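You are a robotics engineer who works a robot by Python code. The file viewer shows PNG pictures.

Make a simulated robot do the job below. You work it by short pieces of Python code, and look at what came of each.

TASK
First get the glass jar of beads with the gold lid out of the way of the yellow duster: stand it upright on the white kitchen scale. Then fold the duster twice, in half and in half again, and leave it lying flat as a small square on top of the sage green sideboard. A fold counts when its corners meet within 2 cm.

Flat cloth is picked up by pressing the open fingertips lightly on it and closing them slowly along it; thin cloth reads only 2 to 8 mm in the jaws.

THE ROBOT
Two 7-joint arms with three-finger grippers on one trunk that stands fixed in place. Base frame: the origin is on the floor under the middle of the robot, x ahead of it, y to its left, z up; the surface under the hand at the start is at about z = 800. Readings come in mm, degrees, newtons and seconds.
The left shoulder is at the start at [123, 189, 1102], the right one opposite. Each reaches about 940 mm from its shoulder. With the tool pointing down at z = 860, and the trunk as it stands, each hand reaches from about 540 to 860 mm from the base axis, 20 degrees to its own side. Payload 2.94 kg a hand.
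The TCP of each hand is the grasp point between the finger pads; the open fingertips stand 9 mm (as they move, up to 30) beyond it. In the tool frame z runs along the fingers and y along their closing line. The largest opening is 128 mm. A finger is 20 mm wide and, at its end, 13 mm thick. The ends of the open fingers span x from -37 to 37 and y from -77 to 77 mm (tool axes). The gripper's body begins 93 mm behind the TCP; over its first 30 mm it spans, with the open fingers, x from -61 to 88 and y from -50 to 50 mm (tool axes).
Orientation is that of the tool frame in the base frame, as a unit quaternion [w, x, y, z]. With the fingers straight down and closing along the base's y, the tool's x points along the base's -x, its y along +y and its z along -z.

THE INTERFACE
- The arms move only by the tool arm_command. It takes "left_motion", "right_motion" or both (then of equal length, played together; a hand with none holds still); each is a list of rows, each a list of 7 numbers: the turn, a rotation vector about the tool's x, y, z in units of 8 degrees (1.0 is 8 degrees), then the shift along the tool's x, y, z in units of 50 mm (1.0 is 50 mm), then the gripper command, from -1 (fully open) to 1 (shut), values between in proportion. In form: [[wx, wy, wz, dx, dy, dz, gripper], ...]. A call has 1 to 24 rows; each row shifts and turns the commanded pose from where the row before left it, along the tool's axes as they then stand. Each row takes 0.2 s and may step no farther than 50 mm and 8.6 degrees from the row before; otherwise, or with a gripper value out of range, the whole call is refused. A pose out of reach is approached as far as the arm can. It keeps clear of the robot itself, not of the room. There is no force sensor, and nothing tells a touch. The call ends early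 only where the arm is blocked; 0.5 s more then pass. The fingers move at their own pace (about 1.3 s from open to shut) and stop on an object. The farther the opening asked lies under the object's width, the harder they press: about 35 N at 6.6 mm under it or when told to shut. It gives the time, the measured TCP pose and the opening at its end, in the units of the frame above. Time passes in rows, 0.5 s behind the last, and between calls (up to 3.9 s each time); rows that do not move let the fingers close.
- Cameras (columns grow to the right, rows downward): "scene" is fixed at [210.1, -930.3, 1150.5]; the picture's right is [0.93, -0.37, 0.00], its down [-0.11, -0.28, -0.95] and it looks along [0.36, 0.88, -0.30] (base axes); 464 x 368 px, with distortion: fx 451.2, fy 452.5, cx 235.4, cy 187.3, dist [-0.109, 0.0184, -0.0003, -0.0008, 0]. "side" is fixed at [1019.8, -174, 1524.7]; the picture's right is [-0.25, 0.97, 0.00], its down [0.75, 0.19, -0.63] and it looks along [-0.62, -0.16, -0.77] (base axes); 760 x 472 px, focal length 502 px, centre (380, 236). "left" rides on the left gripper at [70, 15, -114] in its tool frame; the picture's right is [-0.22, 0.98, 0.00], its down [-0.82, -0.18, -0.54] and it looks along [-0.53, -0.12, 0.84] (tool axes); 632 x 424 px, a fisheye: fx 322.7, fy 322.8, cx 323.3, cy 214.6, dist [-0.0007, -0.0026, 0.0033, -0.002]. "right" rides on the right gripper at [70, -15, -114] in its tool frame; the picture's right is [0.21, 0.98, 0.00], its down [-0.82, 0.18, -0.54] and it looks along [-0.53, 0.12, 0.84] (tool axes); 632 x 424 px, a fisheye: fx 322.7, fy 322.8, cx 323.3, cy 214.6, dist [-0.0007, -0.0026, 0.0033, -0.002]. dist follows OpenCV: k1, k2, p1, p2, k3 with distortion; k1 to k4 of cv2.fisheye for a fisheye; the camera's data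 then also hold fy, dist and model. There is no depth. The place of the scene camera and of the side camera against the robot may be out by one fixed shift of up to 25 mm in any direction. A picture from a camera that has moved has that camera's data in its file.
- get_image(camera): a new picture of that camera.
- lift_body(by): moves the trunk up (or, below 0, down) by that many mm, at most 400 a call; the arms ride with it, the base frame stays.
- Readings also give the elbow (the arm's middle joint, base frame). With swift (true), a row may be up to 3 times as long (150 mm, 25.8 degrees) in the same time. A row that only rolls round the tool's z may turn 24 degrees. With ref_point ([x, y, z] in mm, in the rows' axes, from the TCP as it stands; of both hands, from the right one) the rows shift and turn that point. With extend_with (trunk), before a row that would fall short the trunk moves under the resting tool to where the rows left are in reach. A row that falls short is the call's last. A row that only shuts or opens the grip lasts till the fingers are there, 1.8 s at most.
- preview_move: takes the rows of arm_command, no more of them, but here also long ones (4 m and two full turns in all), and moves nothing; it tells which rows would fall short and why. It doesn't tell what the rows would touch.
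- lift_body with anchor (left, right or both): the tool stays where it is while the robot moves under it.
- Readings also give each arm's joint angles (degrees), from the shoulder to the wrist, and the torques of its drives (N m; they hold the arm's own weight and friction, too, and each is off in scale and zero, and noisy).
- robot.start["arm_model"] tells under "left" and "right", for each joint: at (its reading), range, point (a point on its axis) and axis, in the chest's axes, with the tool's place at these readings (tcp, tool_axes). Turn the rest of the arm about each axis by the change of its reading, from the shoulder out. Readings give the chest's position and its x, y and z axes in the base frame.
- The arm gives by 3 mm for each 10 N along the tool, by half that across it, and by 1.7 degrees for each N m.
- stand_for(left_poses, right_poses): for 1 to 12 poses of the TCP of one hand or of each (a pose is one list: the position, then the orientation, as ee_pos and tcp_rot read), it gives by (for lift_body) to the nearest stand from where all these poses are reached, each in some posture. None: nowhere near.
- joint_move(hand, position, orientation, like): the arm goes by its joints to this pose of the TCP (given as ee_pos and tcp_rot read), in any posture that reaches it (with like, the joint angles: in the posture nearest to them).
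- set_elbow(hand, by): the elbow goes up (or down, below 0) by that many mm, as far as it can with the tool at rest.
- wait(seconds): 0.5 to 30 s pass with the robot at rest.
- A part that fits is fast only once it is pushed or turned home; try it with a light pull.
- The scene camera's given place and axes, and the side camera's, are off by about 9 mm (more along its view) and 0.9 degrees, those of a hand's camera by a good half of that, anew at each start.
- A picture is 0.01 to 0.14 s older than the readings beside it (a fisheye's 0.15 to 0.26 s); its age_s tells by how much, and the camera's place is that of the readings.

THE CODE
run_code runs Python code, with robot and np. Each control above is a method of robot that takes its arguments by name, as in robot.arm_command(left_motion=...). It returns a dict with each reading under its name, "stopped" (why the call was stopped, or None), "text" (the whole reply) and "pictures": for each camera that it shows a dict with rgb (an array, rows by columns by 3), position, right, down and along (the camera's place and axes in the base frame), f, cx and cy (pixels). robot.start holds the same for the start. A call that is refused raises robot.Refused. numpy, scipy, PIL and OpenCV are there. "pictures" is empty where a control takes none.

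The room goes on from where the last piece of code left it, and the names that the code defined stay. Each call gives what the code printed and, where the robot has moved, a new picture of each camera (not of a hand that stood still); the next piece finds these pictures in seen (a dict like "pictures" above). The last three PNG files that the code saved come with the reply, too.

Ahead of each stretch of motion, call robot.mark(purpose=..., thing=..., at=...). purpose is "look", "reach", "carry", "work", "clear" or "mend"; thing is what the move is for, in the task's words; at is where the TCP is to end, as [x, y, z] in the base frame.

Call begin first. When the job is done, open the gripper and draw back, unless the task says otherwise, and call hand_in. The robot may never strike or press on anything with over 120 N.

Request:
begin()

```text
The code runs in /workdir/runs/start0.
t: 0.0
left_ee_pos: [484.5, -62.3, 1031.6]
left_tcp_rot: [0.0, -0.001, 1.0, 0.0]
left_width: 127.8
left_joint angles: [121.0, 39.4, -48.6, 106.2, 99.0, -115.2, 95.7]
left_joint torques: [21.64, 7.4, 9.01, -0.57, 0.1, -0.1, 0.24]
left_elbow: [483.5, 239.3, 1121.6]
right_ee_pos: [400.9, -552.6, 1112.6]
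right_tcp_rot: [0.0, 0.0, 1.0, 0.0]
right_width: 128.1
right_joint angles: [-52.4, 95.9, 111.3, 89.8, 104.8, -115.2, 4.6]
right_joint torques: [3.43, 0.19, 10.54, -1.58, 0.06, -0.02, -0.08]
right_elbow: [96.5, -544.2, 1198.1]
trunk travel left (down, up): [-300.0, 247.0]
chest position: [72.9, -0.3, 1097.3]
chest axes: [[0.8237, 0.0002, -0.5671], [-0.0002, 1.0, 0.0], [0.5671, 0.0001, 0.8237]]
at 0 s; pictures: scene, right, left, side
```

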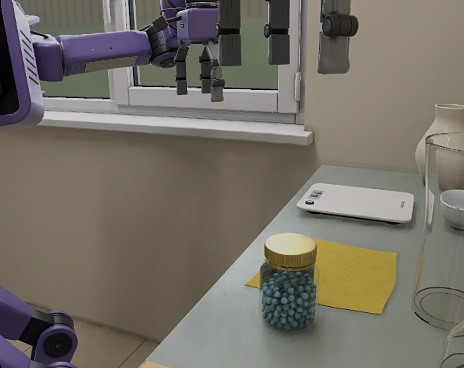

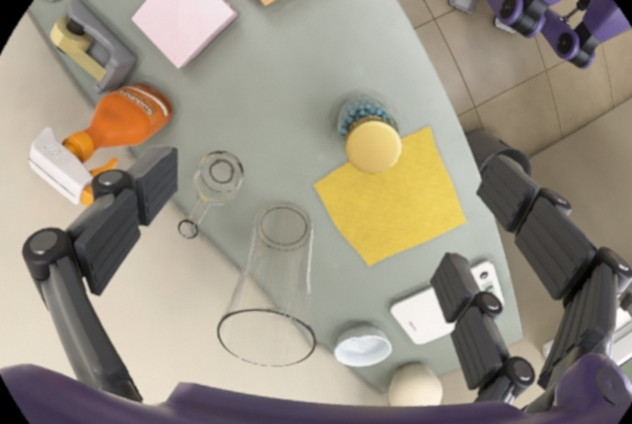

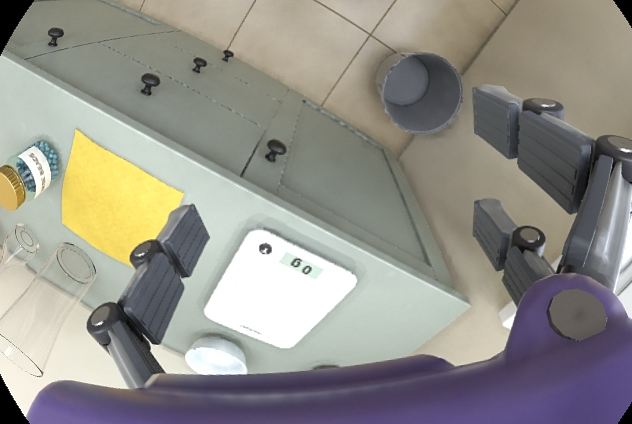

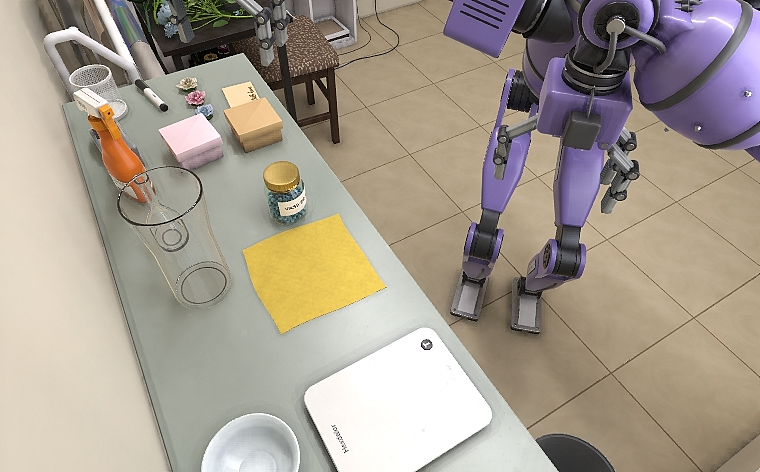

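```python
import numpy as np, cv2
from PIL import Image
s=robot.start
print(s.keys())
for k,v in s['pictures'].items():
    print(k,{a:(b if a!='rgb' else b.shape) for a,b in v.items()})
print(s['arm_model'])
print(s['text'])
for k in ['scene','side','right']:
    im=Image.fromarray(s['pictures'][k]['rgb']); im.resize((im.width*2,im.height*2),Image.LANCZOS).save(f'{k}2.png')
```

```text
dict_keys(['stopped', 'text', 't', 'left_ee_pos', 'left_tcp_rot', 'left_width', 'left_joint angles', 'left_joint torques', 'left_elbow', 'right_ee_pos', 'right_tcp_rot', 'right_width', 'right_joint angles', 'right_joint torques', 'right_elbow', 'trunk travel left (down, up)', 'chest position', 'chest axes', 'pictures', 'arm_model'])
scene {'position': array([ 210.1, -930.3, 1150.5]), 'right': array([ 0.9274, -0.3741,  0.    ]), 'down': array([-0.1126, -0.2791, -0.9536]), 'along': array([ 0.3567,  0.8844, -0.301 ]), 'f': 451.2, 'cx': 235.4, 'cy': 187.3, 'fy': 452.5, 'dist': array([-0.109 ,  0.0184, -0.0003, -0.0008,  0.    ]), 'model': 'radial', 'age_s': 0.091, 'rgb': (368, 464, 3)}
right {'position': array([ 330.4, -569.3, 1227.8]), 'right': array([-2.145e-01,  9.767e-01, -7.000e-04]), 'down': array([0.8217, 0.1807, 0.5406]), 'along': array([ 0.5281,  0.1154, -0.8413]), 'f': 322.7, 'cx': 323.3, 'cy': 214.6, 'fy': 322.8, 'dist': array([-0.0007, -0.0026,  0.0033, -0.002 ]), 'model': 'fisheye', 'age_s': 0.186, 'rgb': (424, 632, 3)}
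left {'position': array([ 413.6,  -46. , 1144.4]), 'right': array([2.142e-01, 9.768e-01, 8.000e-04]), 'down': array([ 0.8213, -0.1806,  0.5411]), 'along': array([ 0.5288, -0.1152, -0.841 ]), 'f': 322.7, 'cx': 323.3, 'cy': 214.6, 'fy': 322.8, 'dist': array([-0.0007, -0.0026,  0.0033, -0.002 ]), 'model': 'fisheye', 'age_s': 0.178, 'rgb': (424, 632, 3)}
side {'position': array([1019.8, -174. , 1524.7]), 'right': array([-0.2477,  0.9688,  0.    ]), 'down': array([ 0.7485,  0.1914, -0.6349]), 'along': array([-0.6151, -0.1573, -0.7726]), 'f': 501.7, 'cx': 380.0, 'cy': 236.0, 'age_s': 0.071, 'rgb': (472, 760, 3)}
{'left': {'at': [120.99, 39.45, -48.56, 106.18, 99.0, -115.17, 95.7], 'range': [[-66.0, 170.0], [-23.0, 147.0], [-147.0, 147.0], [2.0, 144.0], [-164.0, 164.0], [-115.0, 115.0], [-172.0, 172.0]], 'point': [[20.0, 125.6, 0.0], [38.5, 188.9, 31.2], [125.1, 213.1, 93.1], [324.2, 242.1, 252.6], [313.4, 144.3, 306.0], [241.5, -61.5, 374.4], [272.7, -61.5, 329.1]], 'axis': [[0.0, -0.9553, -0.2955], [-0.5148, -0.2534, 0.819], [-0.7934, -0.2211, -0.5671], [0.6009, -0.4333, -0.6717], [0.3145, 0.9007, -0.2997], [-0.8198, 0.0985, -0.5642], [-0.5669, -0.0001, 0.8238]], 'slides': [False, False, False, False, False, False, False], 'tcp': [376.5, -61.5, 178.4], 'tool_axes': [[-0.8238, -0.0009, -0.5669], [-0.0008, 1.0, -0.0004], [0.5669, 0.0001, -0.8238]]}, 'right': {'at': [-52.41, 95.93, 111.31, 89.8, 104.77, -115.17, 4.57], 'range': [[-66.0, 170.0], [-23.0, 147.0], [-147.0, 147.0], [2.0, 144.0], [-164.0, 164.0], [-115.0, 115.0], [-172.0, 172.0]], 'point': [[20.0, -125.6, 0.0], [2.9, -196.1, 8.0], [-14.0, -302.3, 27.3], [-37.7, -547.6, 99.0], [11.4, -570.2, 197.1], [126.0, -553.6, 394.1], [157.2, -553.6, 348.8]], 'axis': [[0.0, -0.9553, 0.2955], [-0.61, 0.2342, 0.757], [-0.1547, -0.9722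, 0.176], [-0.8507, 0.2217, 0.4766], [0.5018, 0.0726, 0.862], [0.0656, -0.9968, 0.0458], [0.5673, -0.0005, -0.8235]], 'slides': [False, False, False, False, False, False, False], 'tcp': [261.0, -553.7, 198.1], 'tool_axes': [[-0.8235, -0.0002, -0.5673], [0.0001, 1.0, -0.0005], [0.5673, -0.0005, -0.8235]]}}
t: 0.0
left_ee_pos: [484.5, -62.3, 1031.6]
left_tcp_rot: [0.0, -0.001, 1.0, 0.0]
left_width: 127.8
left_joint angles: [121.0, 39.4, -48.6, 106.2, 99.0, -115.2, 95.7]
left_joint torques: [21.64, 7.4, 9.01, -0.57, 0.1, -0.1, 0.24]
left_elbow: [483.5, 239.3, 1121.6]
right_ee_pos: [400.9, -552.6, 1112.6]
right_tcp_rot: [0.0, 0.0, 1.0, 0.0]
right_width: 128.1
right_joint angles: [-52.4, 95.9, 111.3, 89.8, 104.8, -115.2, 4.6]
right_joint torques: [3.43, 0.19, 10.54, -1.58, 0.06, -0.02, -0.08]
right_elbow: [96.5, -544.2, 1198.1]
trunk travel left (down, up): [-300.0, 247.0]
chest position: [72.9, -0.3, 1097.3]
chest axes: [[0.8237, 0.0002, -0.5671], [-0.0002, 1.0, 0.0], [0.5671, 0.0001, 0.8237]]
at 0 s; pictures: scene2.png, side2.png, right2.png
```

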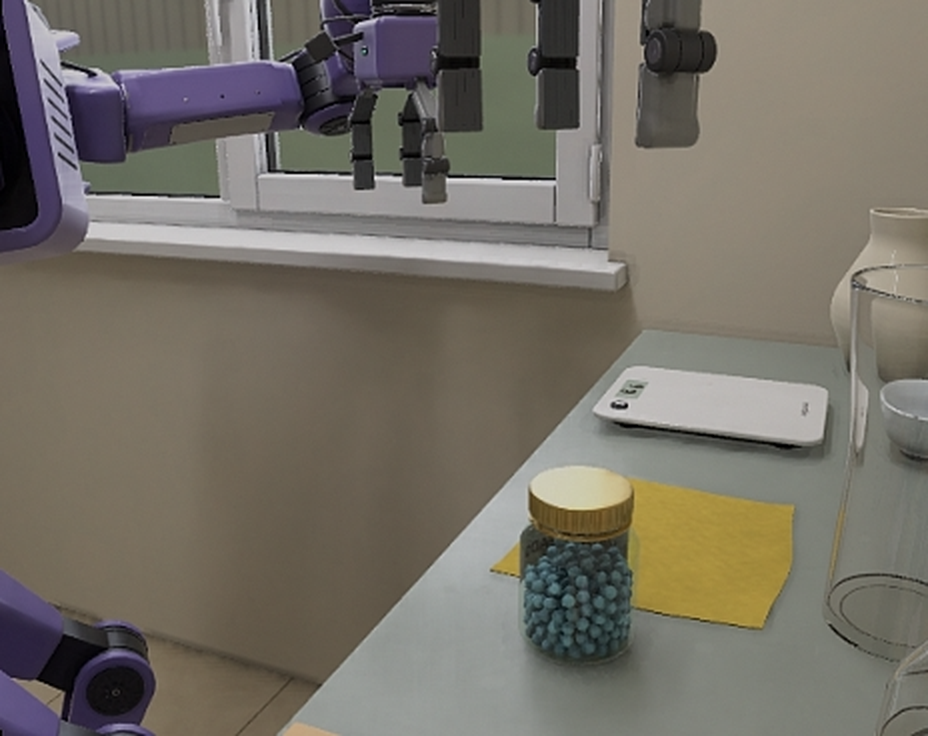

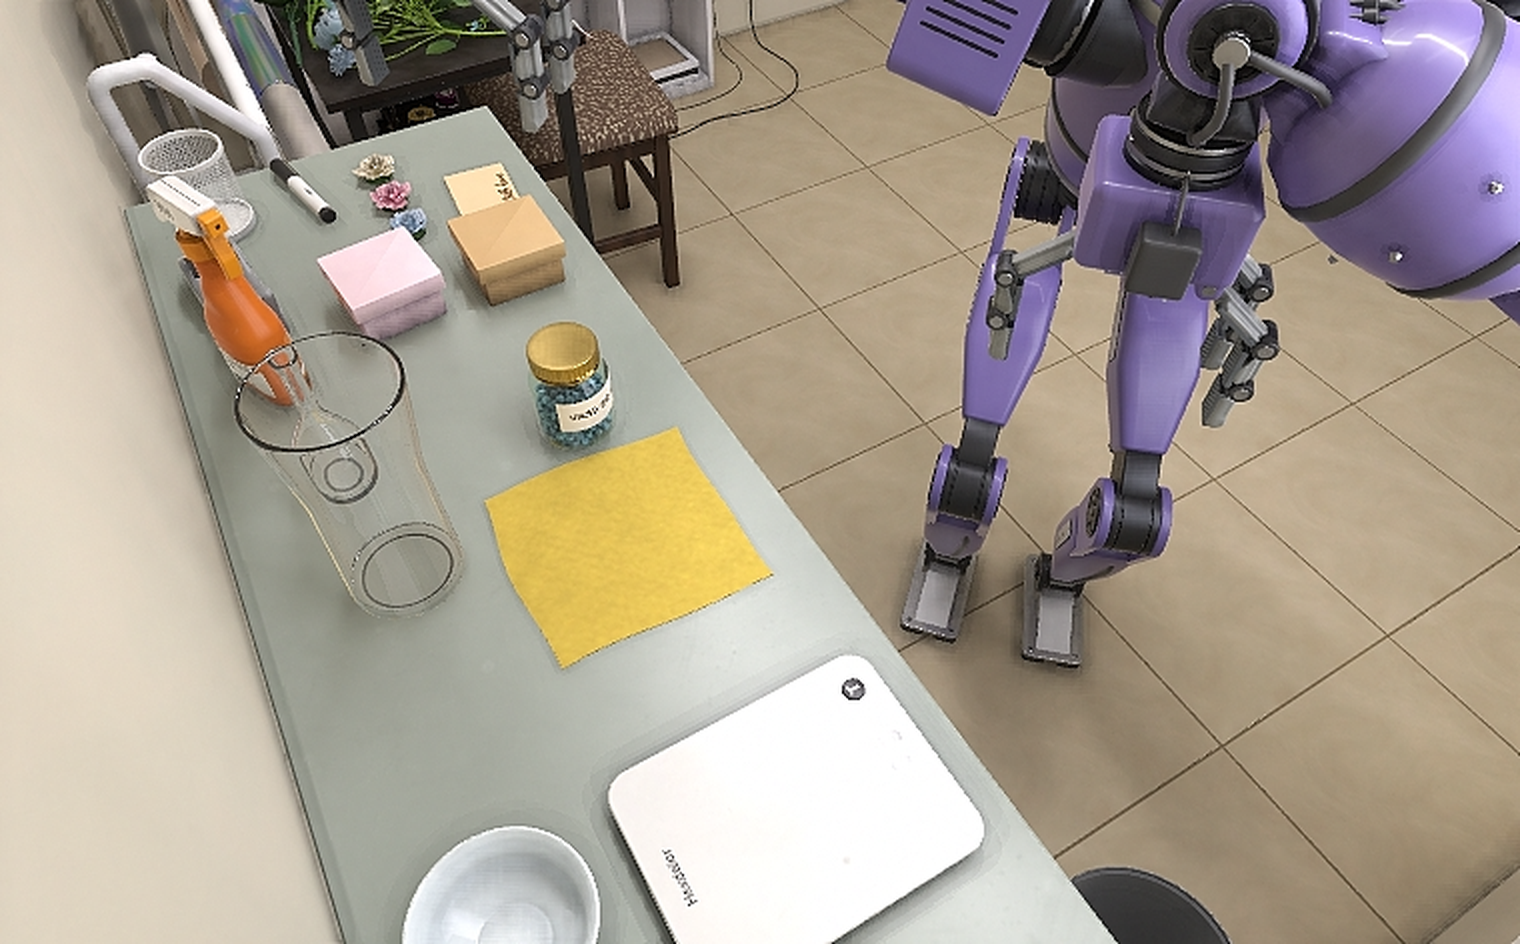

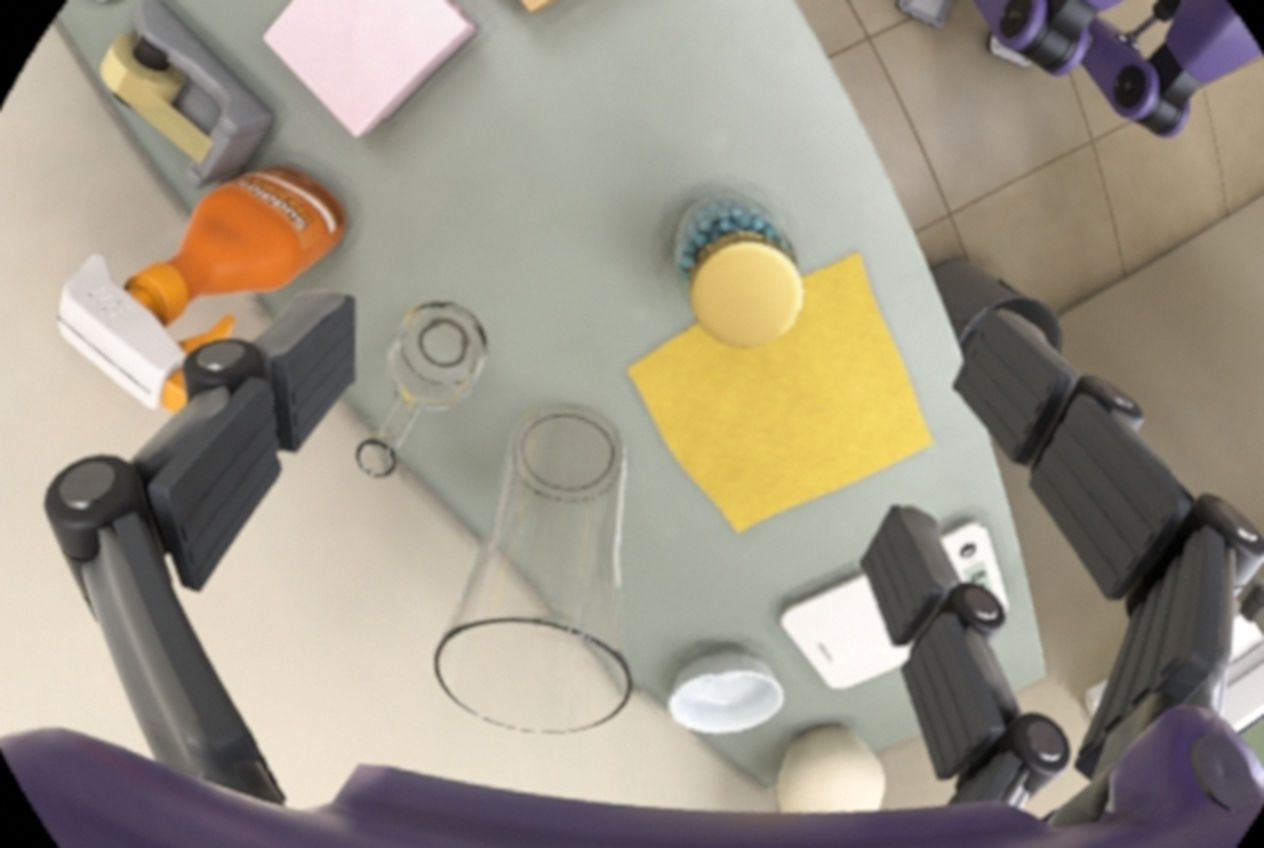

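```python
from scipy.spatial.transform import Rotation as Rot
from scipy.optimize import least_squares
def camR(c): return np.array([c['right'],c['down'],c['along']])
def ray(c,u,v):
    fy=c.get('fy',c['f'])
    K=np.array([[c['f'],0,c['cx']],[0,fy,c['cy']],[0,0,1.]])
    p=np.array([[[u,v]]],float)
    m=c.get('model')
    if m=='fisheye':
        x=(u-c['cx'])/c['f']; y=(v-c['cy'])/fy; td=np.hypot(x,y); k=c['dist']; th=td
        for _ in range(20): th=td/(1+k[0]*th**2+k[1]*th**4+k[2]*th**6+k[3]*th**8)
        d=np.array([np.sin(th)*x/max(td,1e-9),np.sin(th)*y/max(td,1e-9),np.cos(th)])
    elif m=='radial':
        q=cv2.undistortPoints(p,K,np.array(c['dist'])).ravel(); d=np.array([q[0],q[1],1])
    else: d=np.array([(u-c['cx'])/c['f'],(v-c['cy'])/fy,1])
    d=camR(c).T@d
    return np.array(c['position'],float),d/np.linalg.norm(d)
def proj(c,P):
    P=np.atleast_2d(np.array(P,float)); q=(P-c['position'])@camR(c).T
    fy=c.get('fy',c['f']); m=c.get('model')
    if m=='fisheye':
        r=np.hypot(q[:,0],q[:,1]); th=np.arctan2(r,q[:,2]); k=c['dist']
        td=th*(1+k[0]*th**2+k[1]*th**4+k[2]*th**6+k[3]*th**8)
        x=td*q[:,0]/r; y=td*q[:,1]/r
    else:
        x=q[:,0]/q[:,2]; y=q[:,1]/q[:,2]
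        if m=='radial':
            k1,k2,p1,p2,k3=c['dist']; r2=x*x+y*y; f=1+k1*r2+k2*r2**2+k3*r2**3
            x,y=x*f+2*p1*x*y+p2*(r2+2*x*x), y*f+p1*(r2+2*y*y)+2*p2*x*y
    return np.stack([c['f']*x+c['cx'],fy*y+c['cy']],1)
def onz(c,u,v,z):
    o,d=ray(c,u,v); return o+d*(z-o[2])/d[2]
def tri(obs):
    A=np.zeros((3,3)); b=np.zeros(3); rs=[ray(*o) for o in obs]
    for o,d in rs:
        M=np.eye(3)-np.outer(d,d); A+=M; b+=M@o
    P=np.linalg.solve(A,b)
    return P,[round(float(np.linalg.norm(np.cross(P-o,d))),1) for o,d in rs]
def crop(c,x0,y0,x1,y1,sc,name,pts=None,grid=10):
    im=cv2.resize(np.ascontiguousarray(c['rgb'][y0:y1,x0:x1]),None,fx=sc,fy=sc,interpolation=cv2.INTER_CUBIC)
    if grid:
        for x in range((x0//grid+1)*grid,x1,grid):
            X=int((x-x0+.5)*sc); cv2.line(im,(X,0),(X,8),(255,0,0),1)
            if x%(2*grid)==0: cv2.putText(im,str(x),(X-12,20),0,0.4,(255,0,0),1)
        for y in range((y0//grid+1)*grid,y1,grid):
            Y=int((y-y0+.5)*sc); cv2.line(im,(0,Y),(8,Y),(255,0,0),1)
            if y%(2*grid)==0: cv2.putText(im,str(y),(10,Y+4),0,0.4,(255,0,0),1)
    if pts is not None:
        for p in pts: cv2.circle(im,(int((p[0]-x0+.5)*sc),int((p[1]-y0+.5)*sc)),2,(255,0,0),-1)
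    Image.fromarray(im).save(name)
np.set_printoptions(precision=1,suppress=True)
P0=s['pictures']; sc,sd,L,R=P0['scene'],P0['side'],P0['left'],P0['right']
# duster corners: A near-right(robot) , B near-left, C far-left, D far-right
obs={'A':dict(side=(339,213.5),right=(430,126.3),left=(77,128),scene=(245,285.5)),
'B':dict(side=(386.5,287.5),right=(466.5,220),left=(185,193)),
'C':dict(side=(281,333.5),right=(369,266),scene=(397,252.5)),
'D':dict(side=(242.5,250),right=(313.5,185.5),left=(62,224),scene=(381.5,314))}
for k,o in obs.items():
    print(k,tri([(P0[c],*p) for c,p in o.items()]))
    for c,p in o.items(): print('   ',c,onz(P0[c],*p,800))
print('lid',tri([(sd,281,173.5),(R,373.5,146.5),(sc,290,243.5)]))
im=Image.fromarray(L['rgb']); im.resize((im.width*2,im.height*2),Image.LANCZOS).save('left2.png')
```

```text
A (array([ 426.3, -397.9,  811.7]), [11.4, 7.3, 16.1, 15.0])
    side [ 407.8 -412.7  800. ]
    right [ 421.5 -395.   800. ]
    left [ 423.8 -387.   800. ]
    scene [ 452.5 -368.8  800. ]
B (array([ 557. , -271.7,  800.8]), [10.9, 1.5, 10.2])
    side [ 551.4 -282.2  800. ]
    right [ 557.1 -269.5  800. ]
    left [ 559.2 -261.   800. ]
C (array([ 688. , -417.4,  823.6]), [2.4, 15.8, 14.6])
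    side [ 679.5 -425.8  800. ]
    right [ 687.9 -407.6  800. ]
    scene [ 749.3 -368.1  800. ]
D (array([ 555.3, -538.7,  813. ]), [11.4, 9.5, 16.8, 18.3])
    side [ 537.2 -556.8  800. ]
    right [ 551.6 -536.   800. ]
    left [ 553.9 -528.1  800. ]
    scene [ 595.8 -514.4  800. ]
lid (array([ 443.6, -498. ,  922.1]), [2.3, 12.1, 10.9])
at 0 s; pictures: left2.png
```

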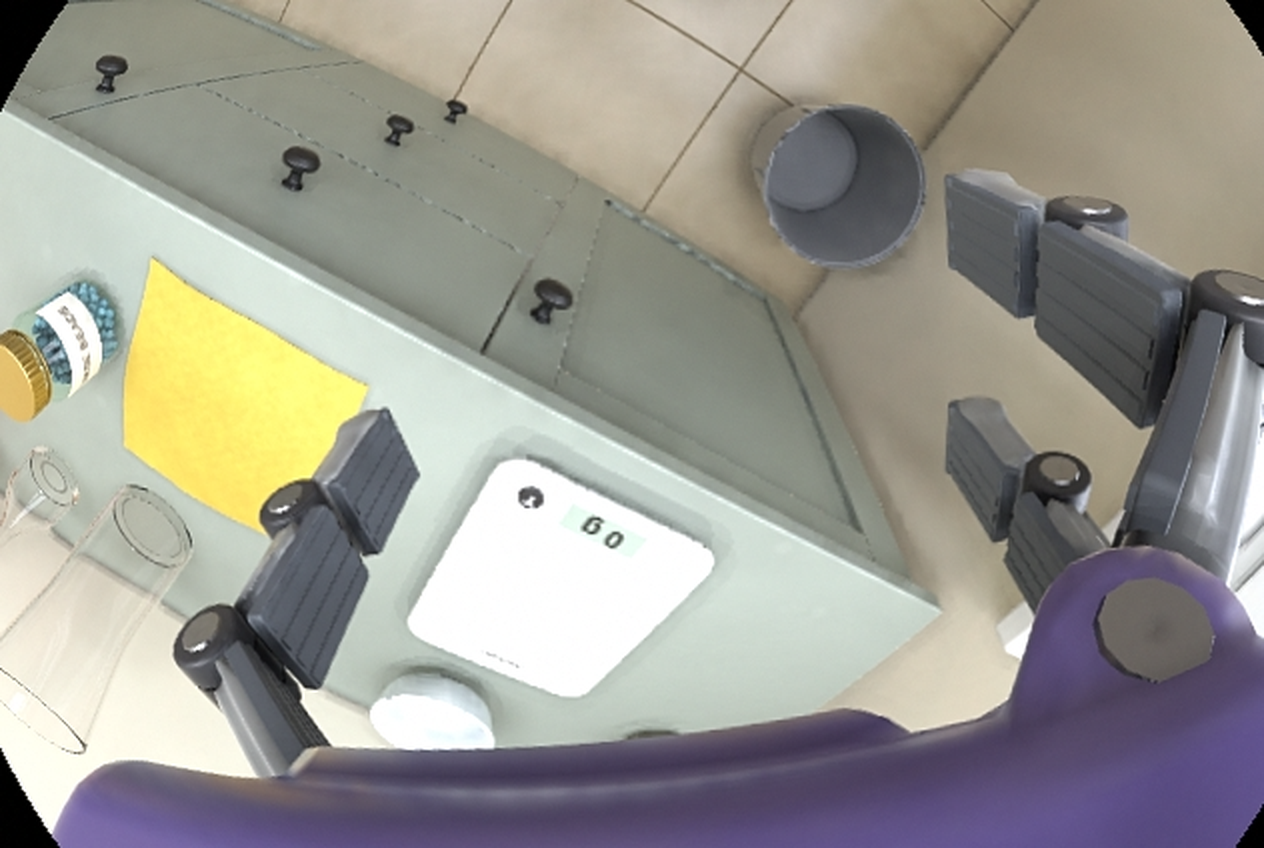

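```python
crop(sd,100,140,420,350,4,'a.png')
crop(sc,200,160,464,368,5,'b.png')
crop(R,180,60,540,400,3,'c.png')
```

```text
at 0 s; pictures: a.png, b.png, c.png
```

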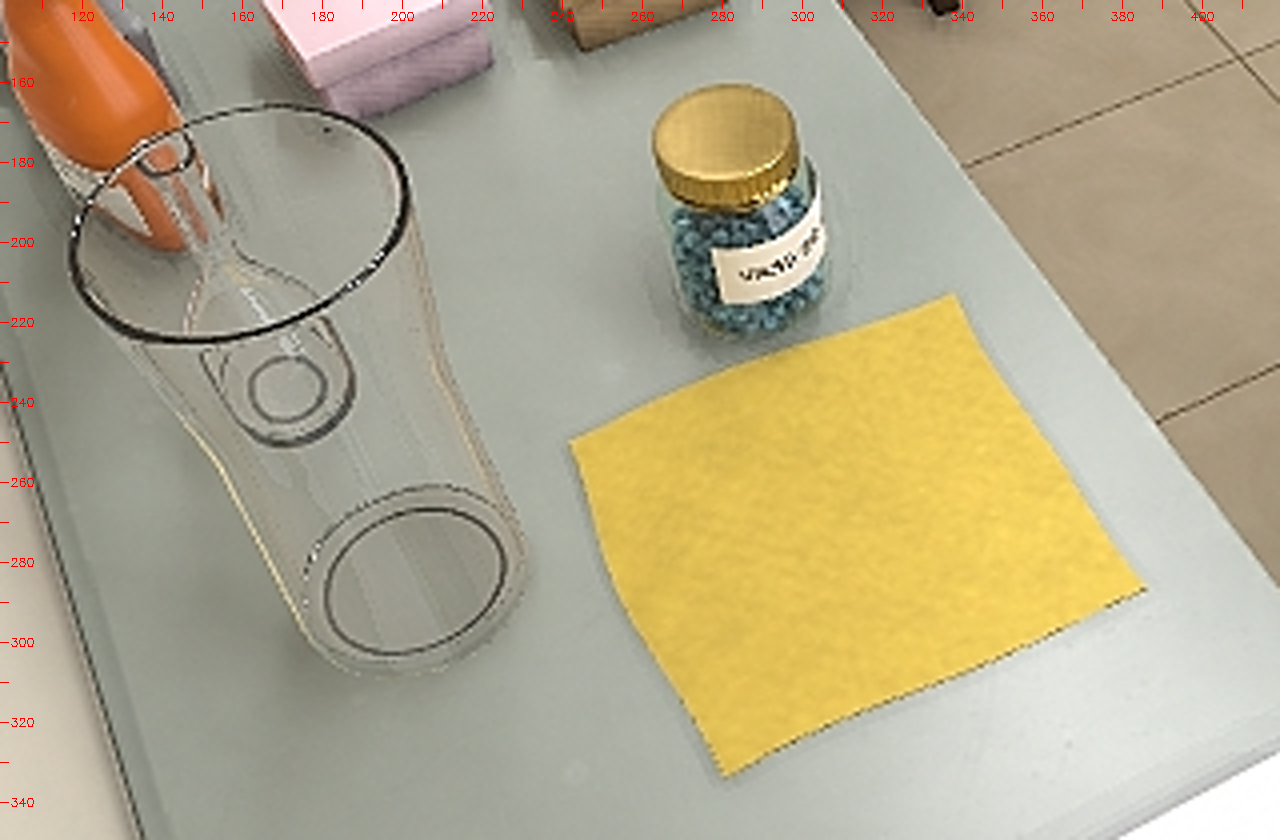

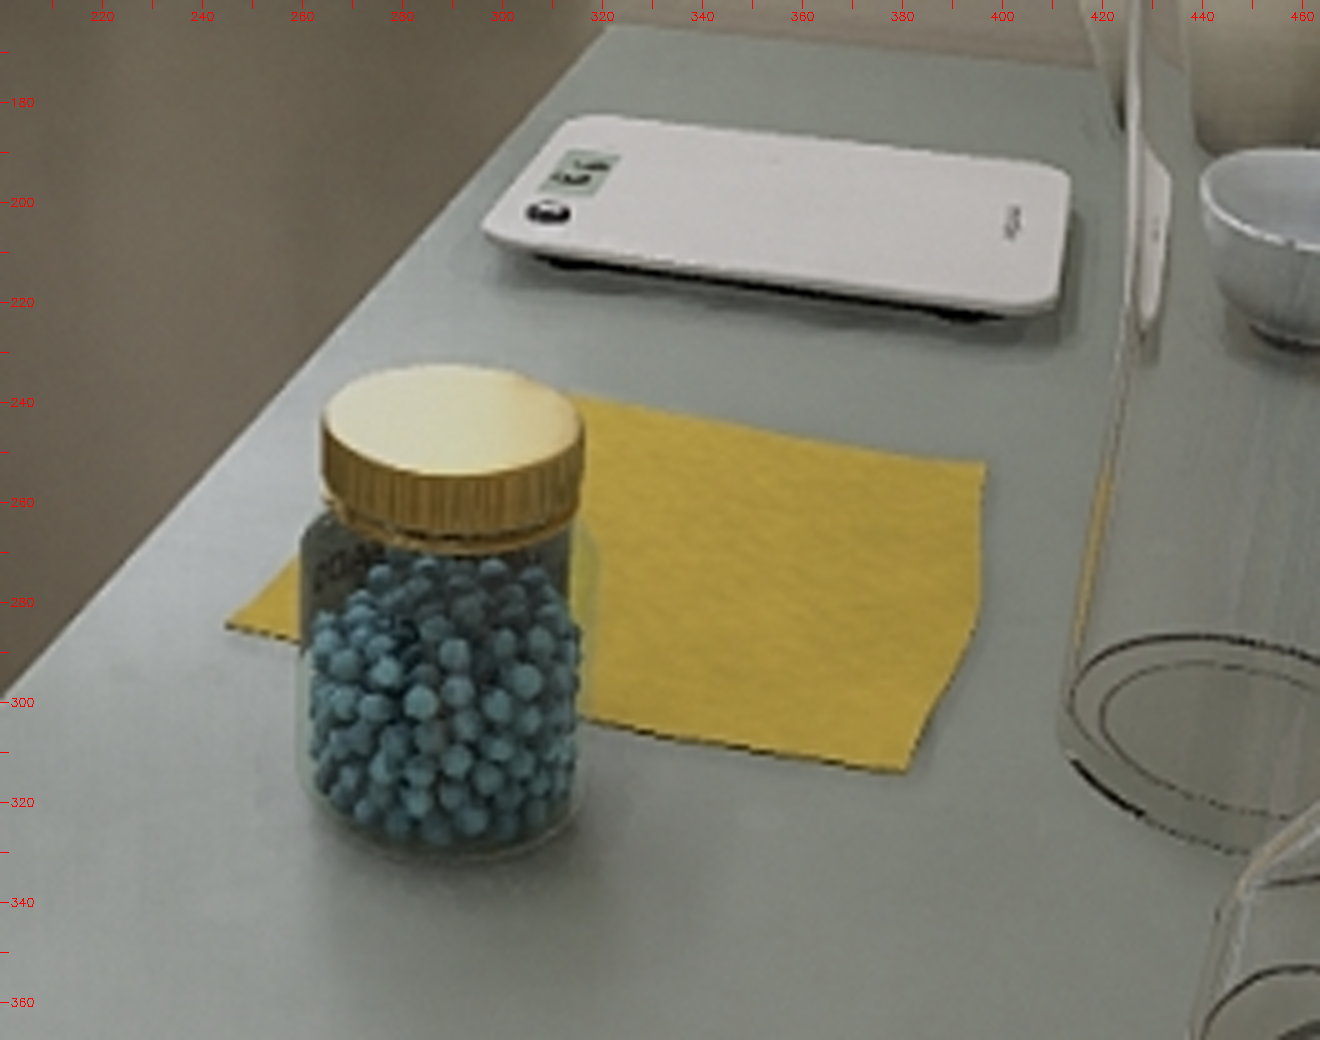

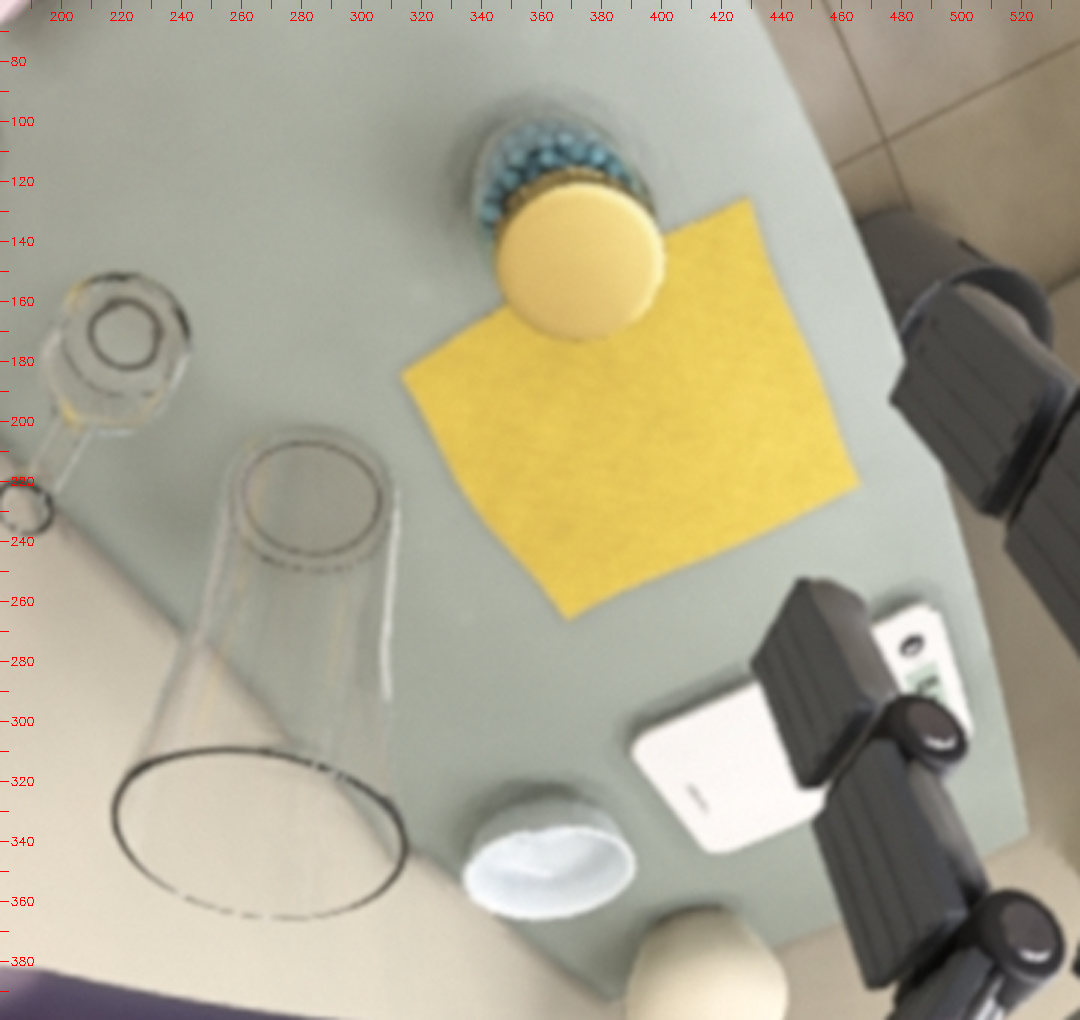

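```python
crop(L,0,100,480,400,3,'a.png')
crop(sc,150,0,380,120,6,'b.png')
crop(sd,140,0,660,240,3,'c.png')
```

```text
at 0 s; pictures: a.png, b.png, c.png
```

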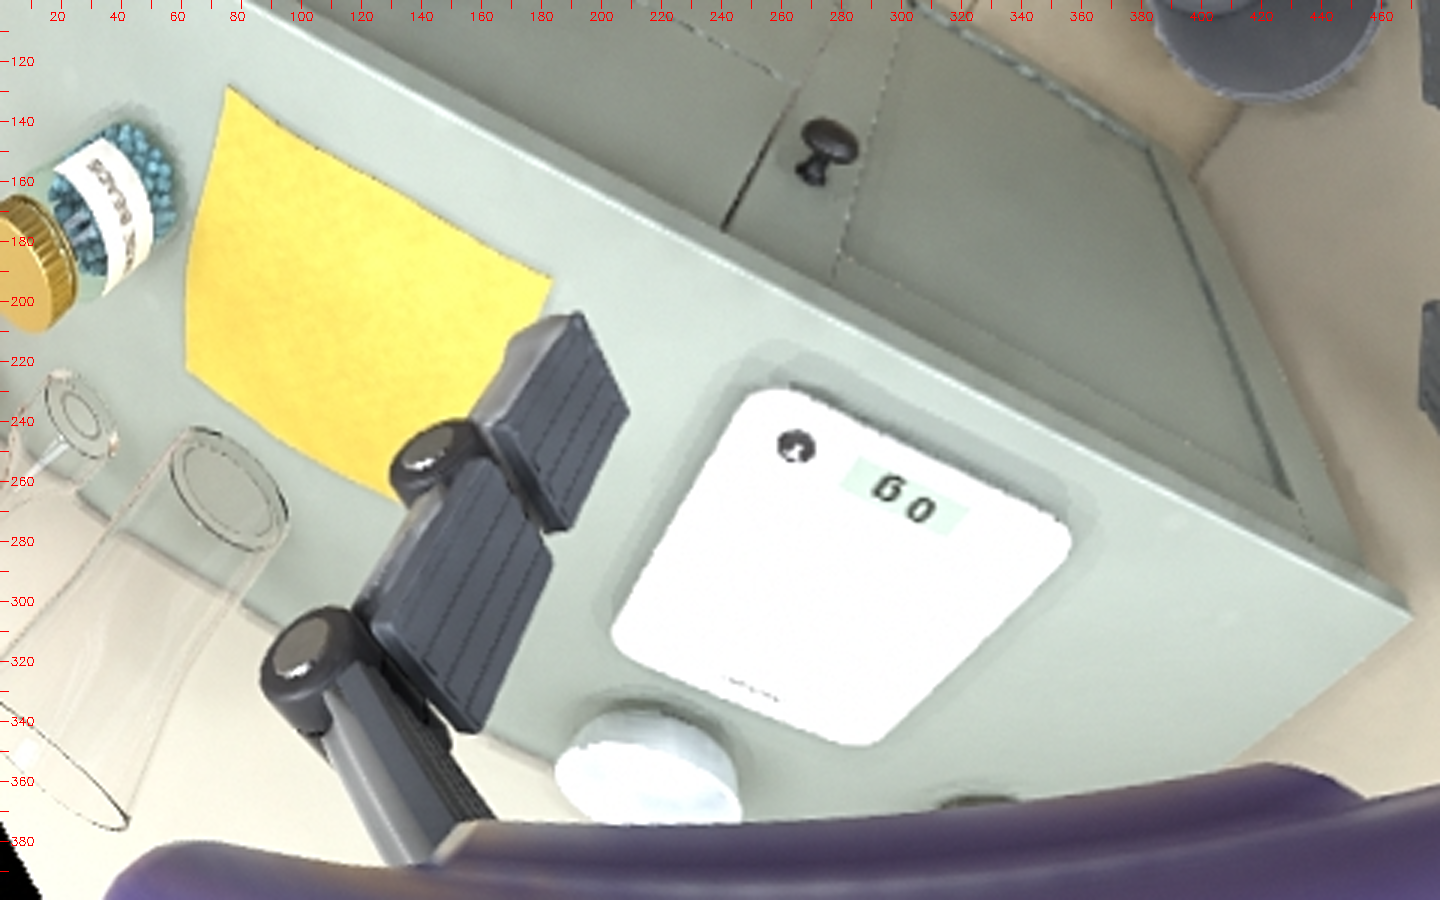

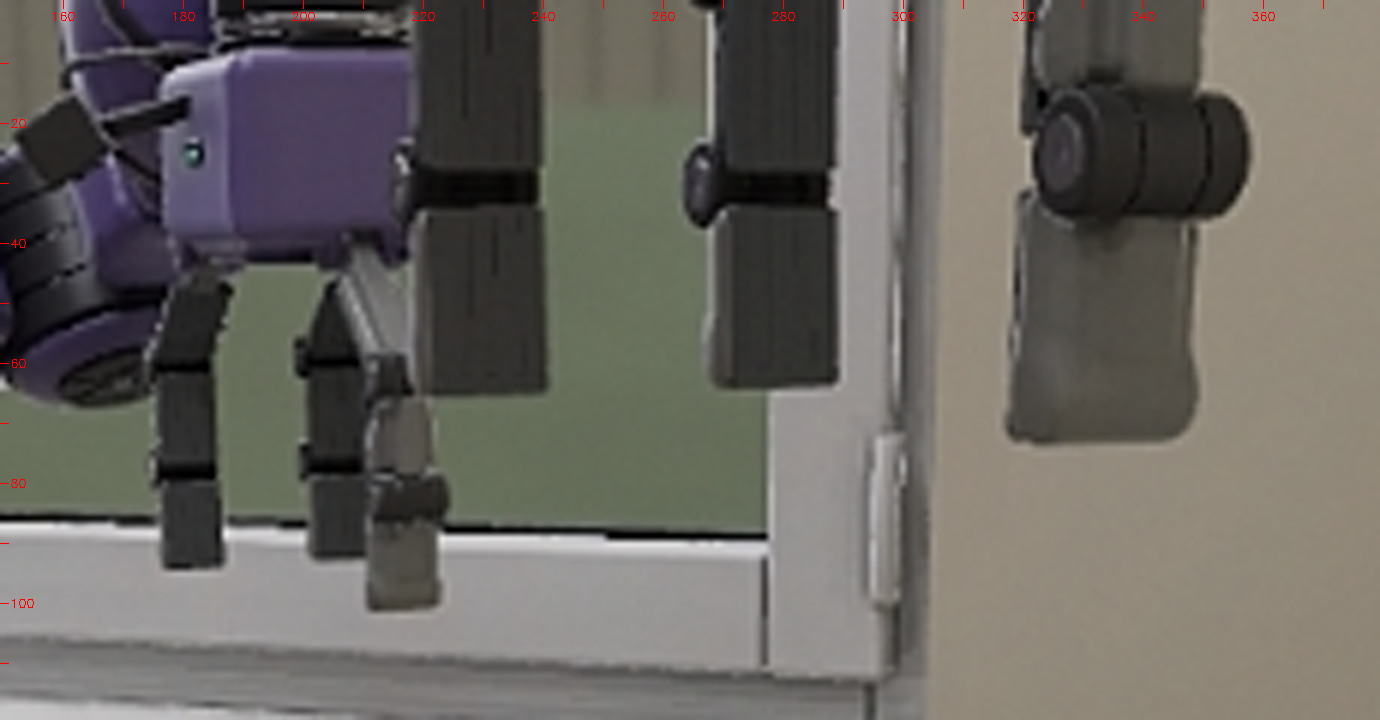

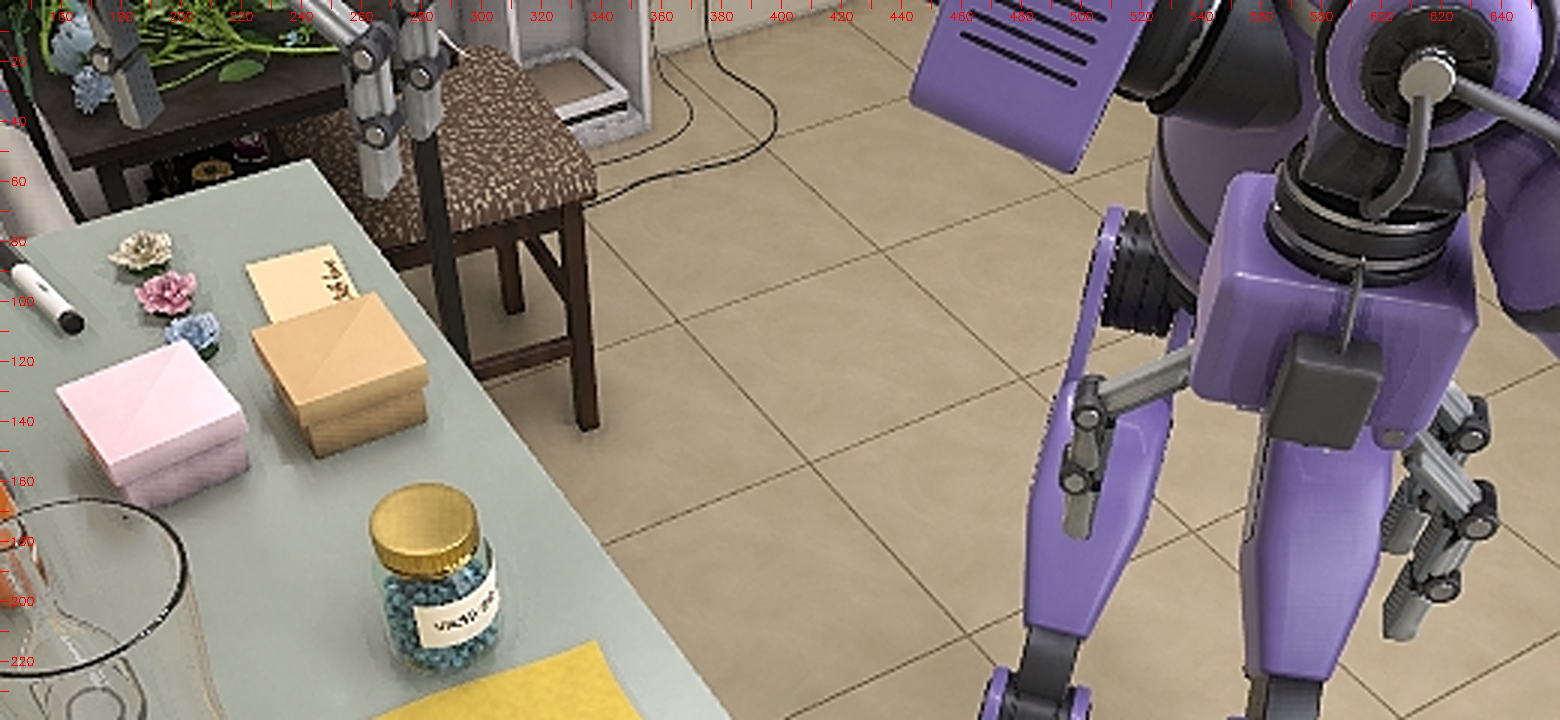

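```python
def Rq(q): return Rot.from_quat([q[1],q[2],q[3],q[0]]).as_matrix()
def qR(M):
    q=Rot.from_matrix(M).as_quat(); return [float(q[3]),float(q[0]),float(q[1]),float(q[2])]
def T(st,h,p): return np.array(st[h+'_ee_pos'])+Rq(st[h+'_tcp_rot'])@np.array(p,float)
tips=[(10,-64,9),(-10,-64,9),(37,64,9),(17,64,9),(-17,64,9),(-37,64,9)]
for h in ['left','right']:
    pp=proj(P0[h],[T(s,h,t) for t in tips]); print(h,pp.tolist())
    crop(P0[h],140,60,540,320,3,h+'_t.png',pts=pp)
pp=proj(sd,[T(s,h,t) for t in tips for h in ['left','right']]); crop(sd,140,0,660,240,3,'c.png',pts=pp)
```

```text
left [[185.5717539496024, 211.91135148934546], [202.04810221874862, 244.6272454542371], [458.25712341598125, 96.9290334862444], [460.8014282374028, 142.59891031517714], [461.2535601035978, 209.44682023222694], [460.0851055013853, 242.06092379261526]]
right [[188.07310793352278, 155.13217751541666], [187.6465410039142, 194.16849741979263], [482.85473700050886, 158.89259340979612], [466.13886603163274, 196.37891994049963], [438.7955084502189, 251.7517492639816], [424.0542632002767, 279.1569885870173]]
at 0 s; pictures: left_t.png, right_t.png, c.png
```

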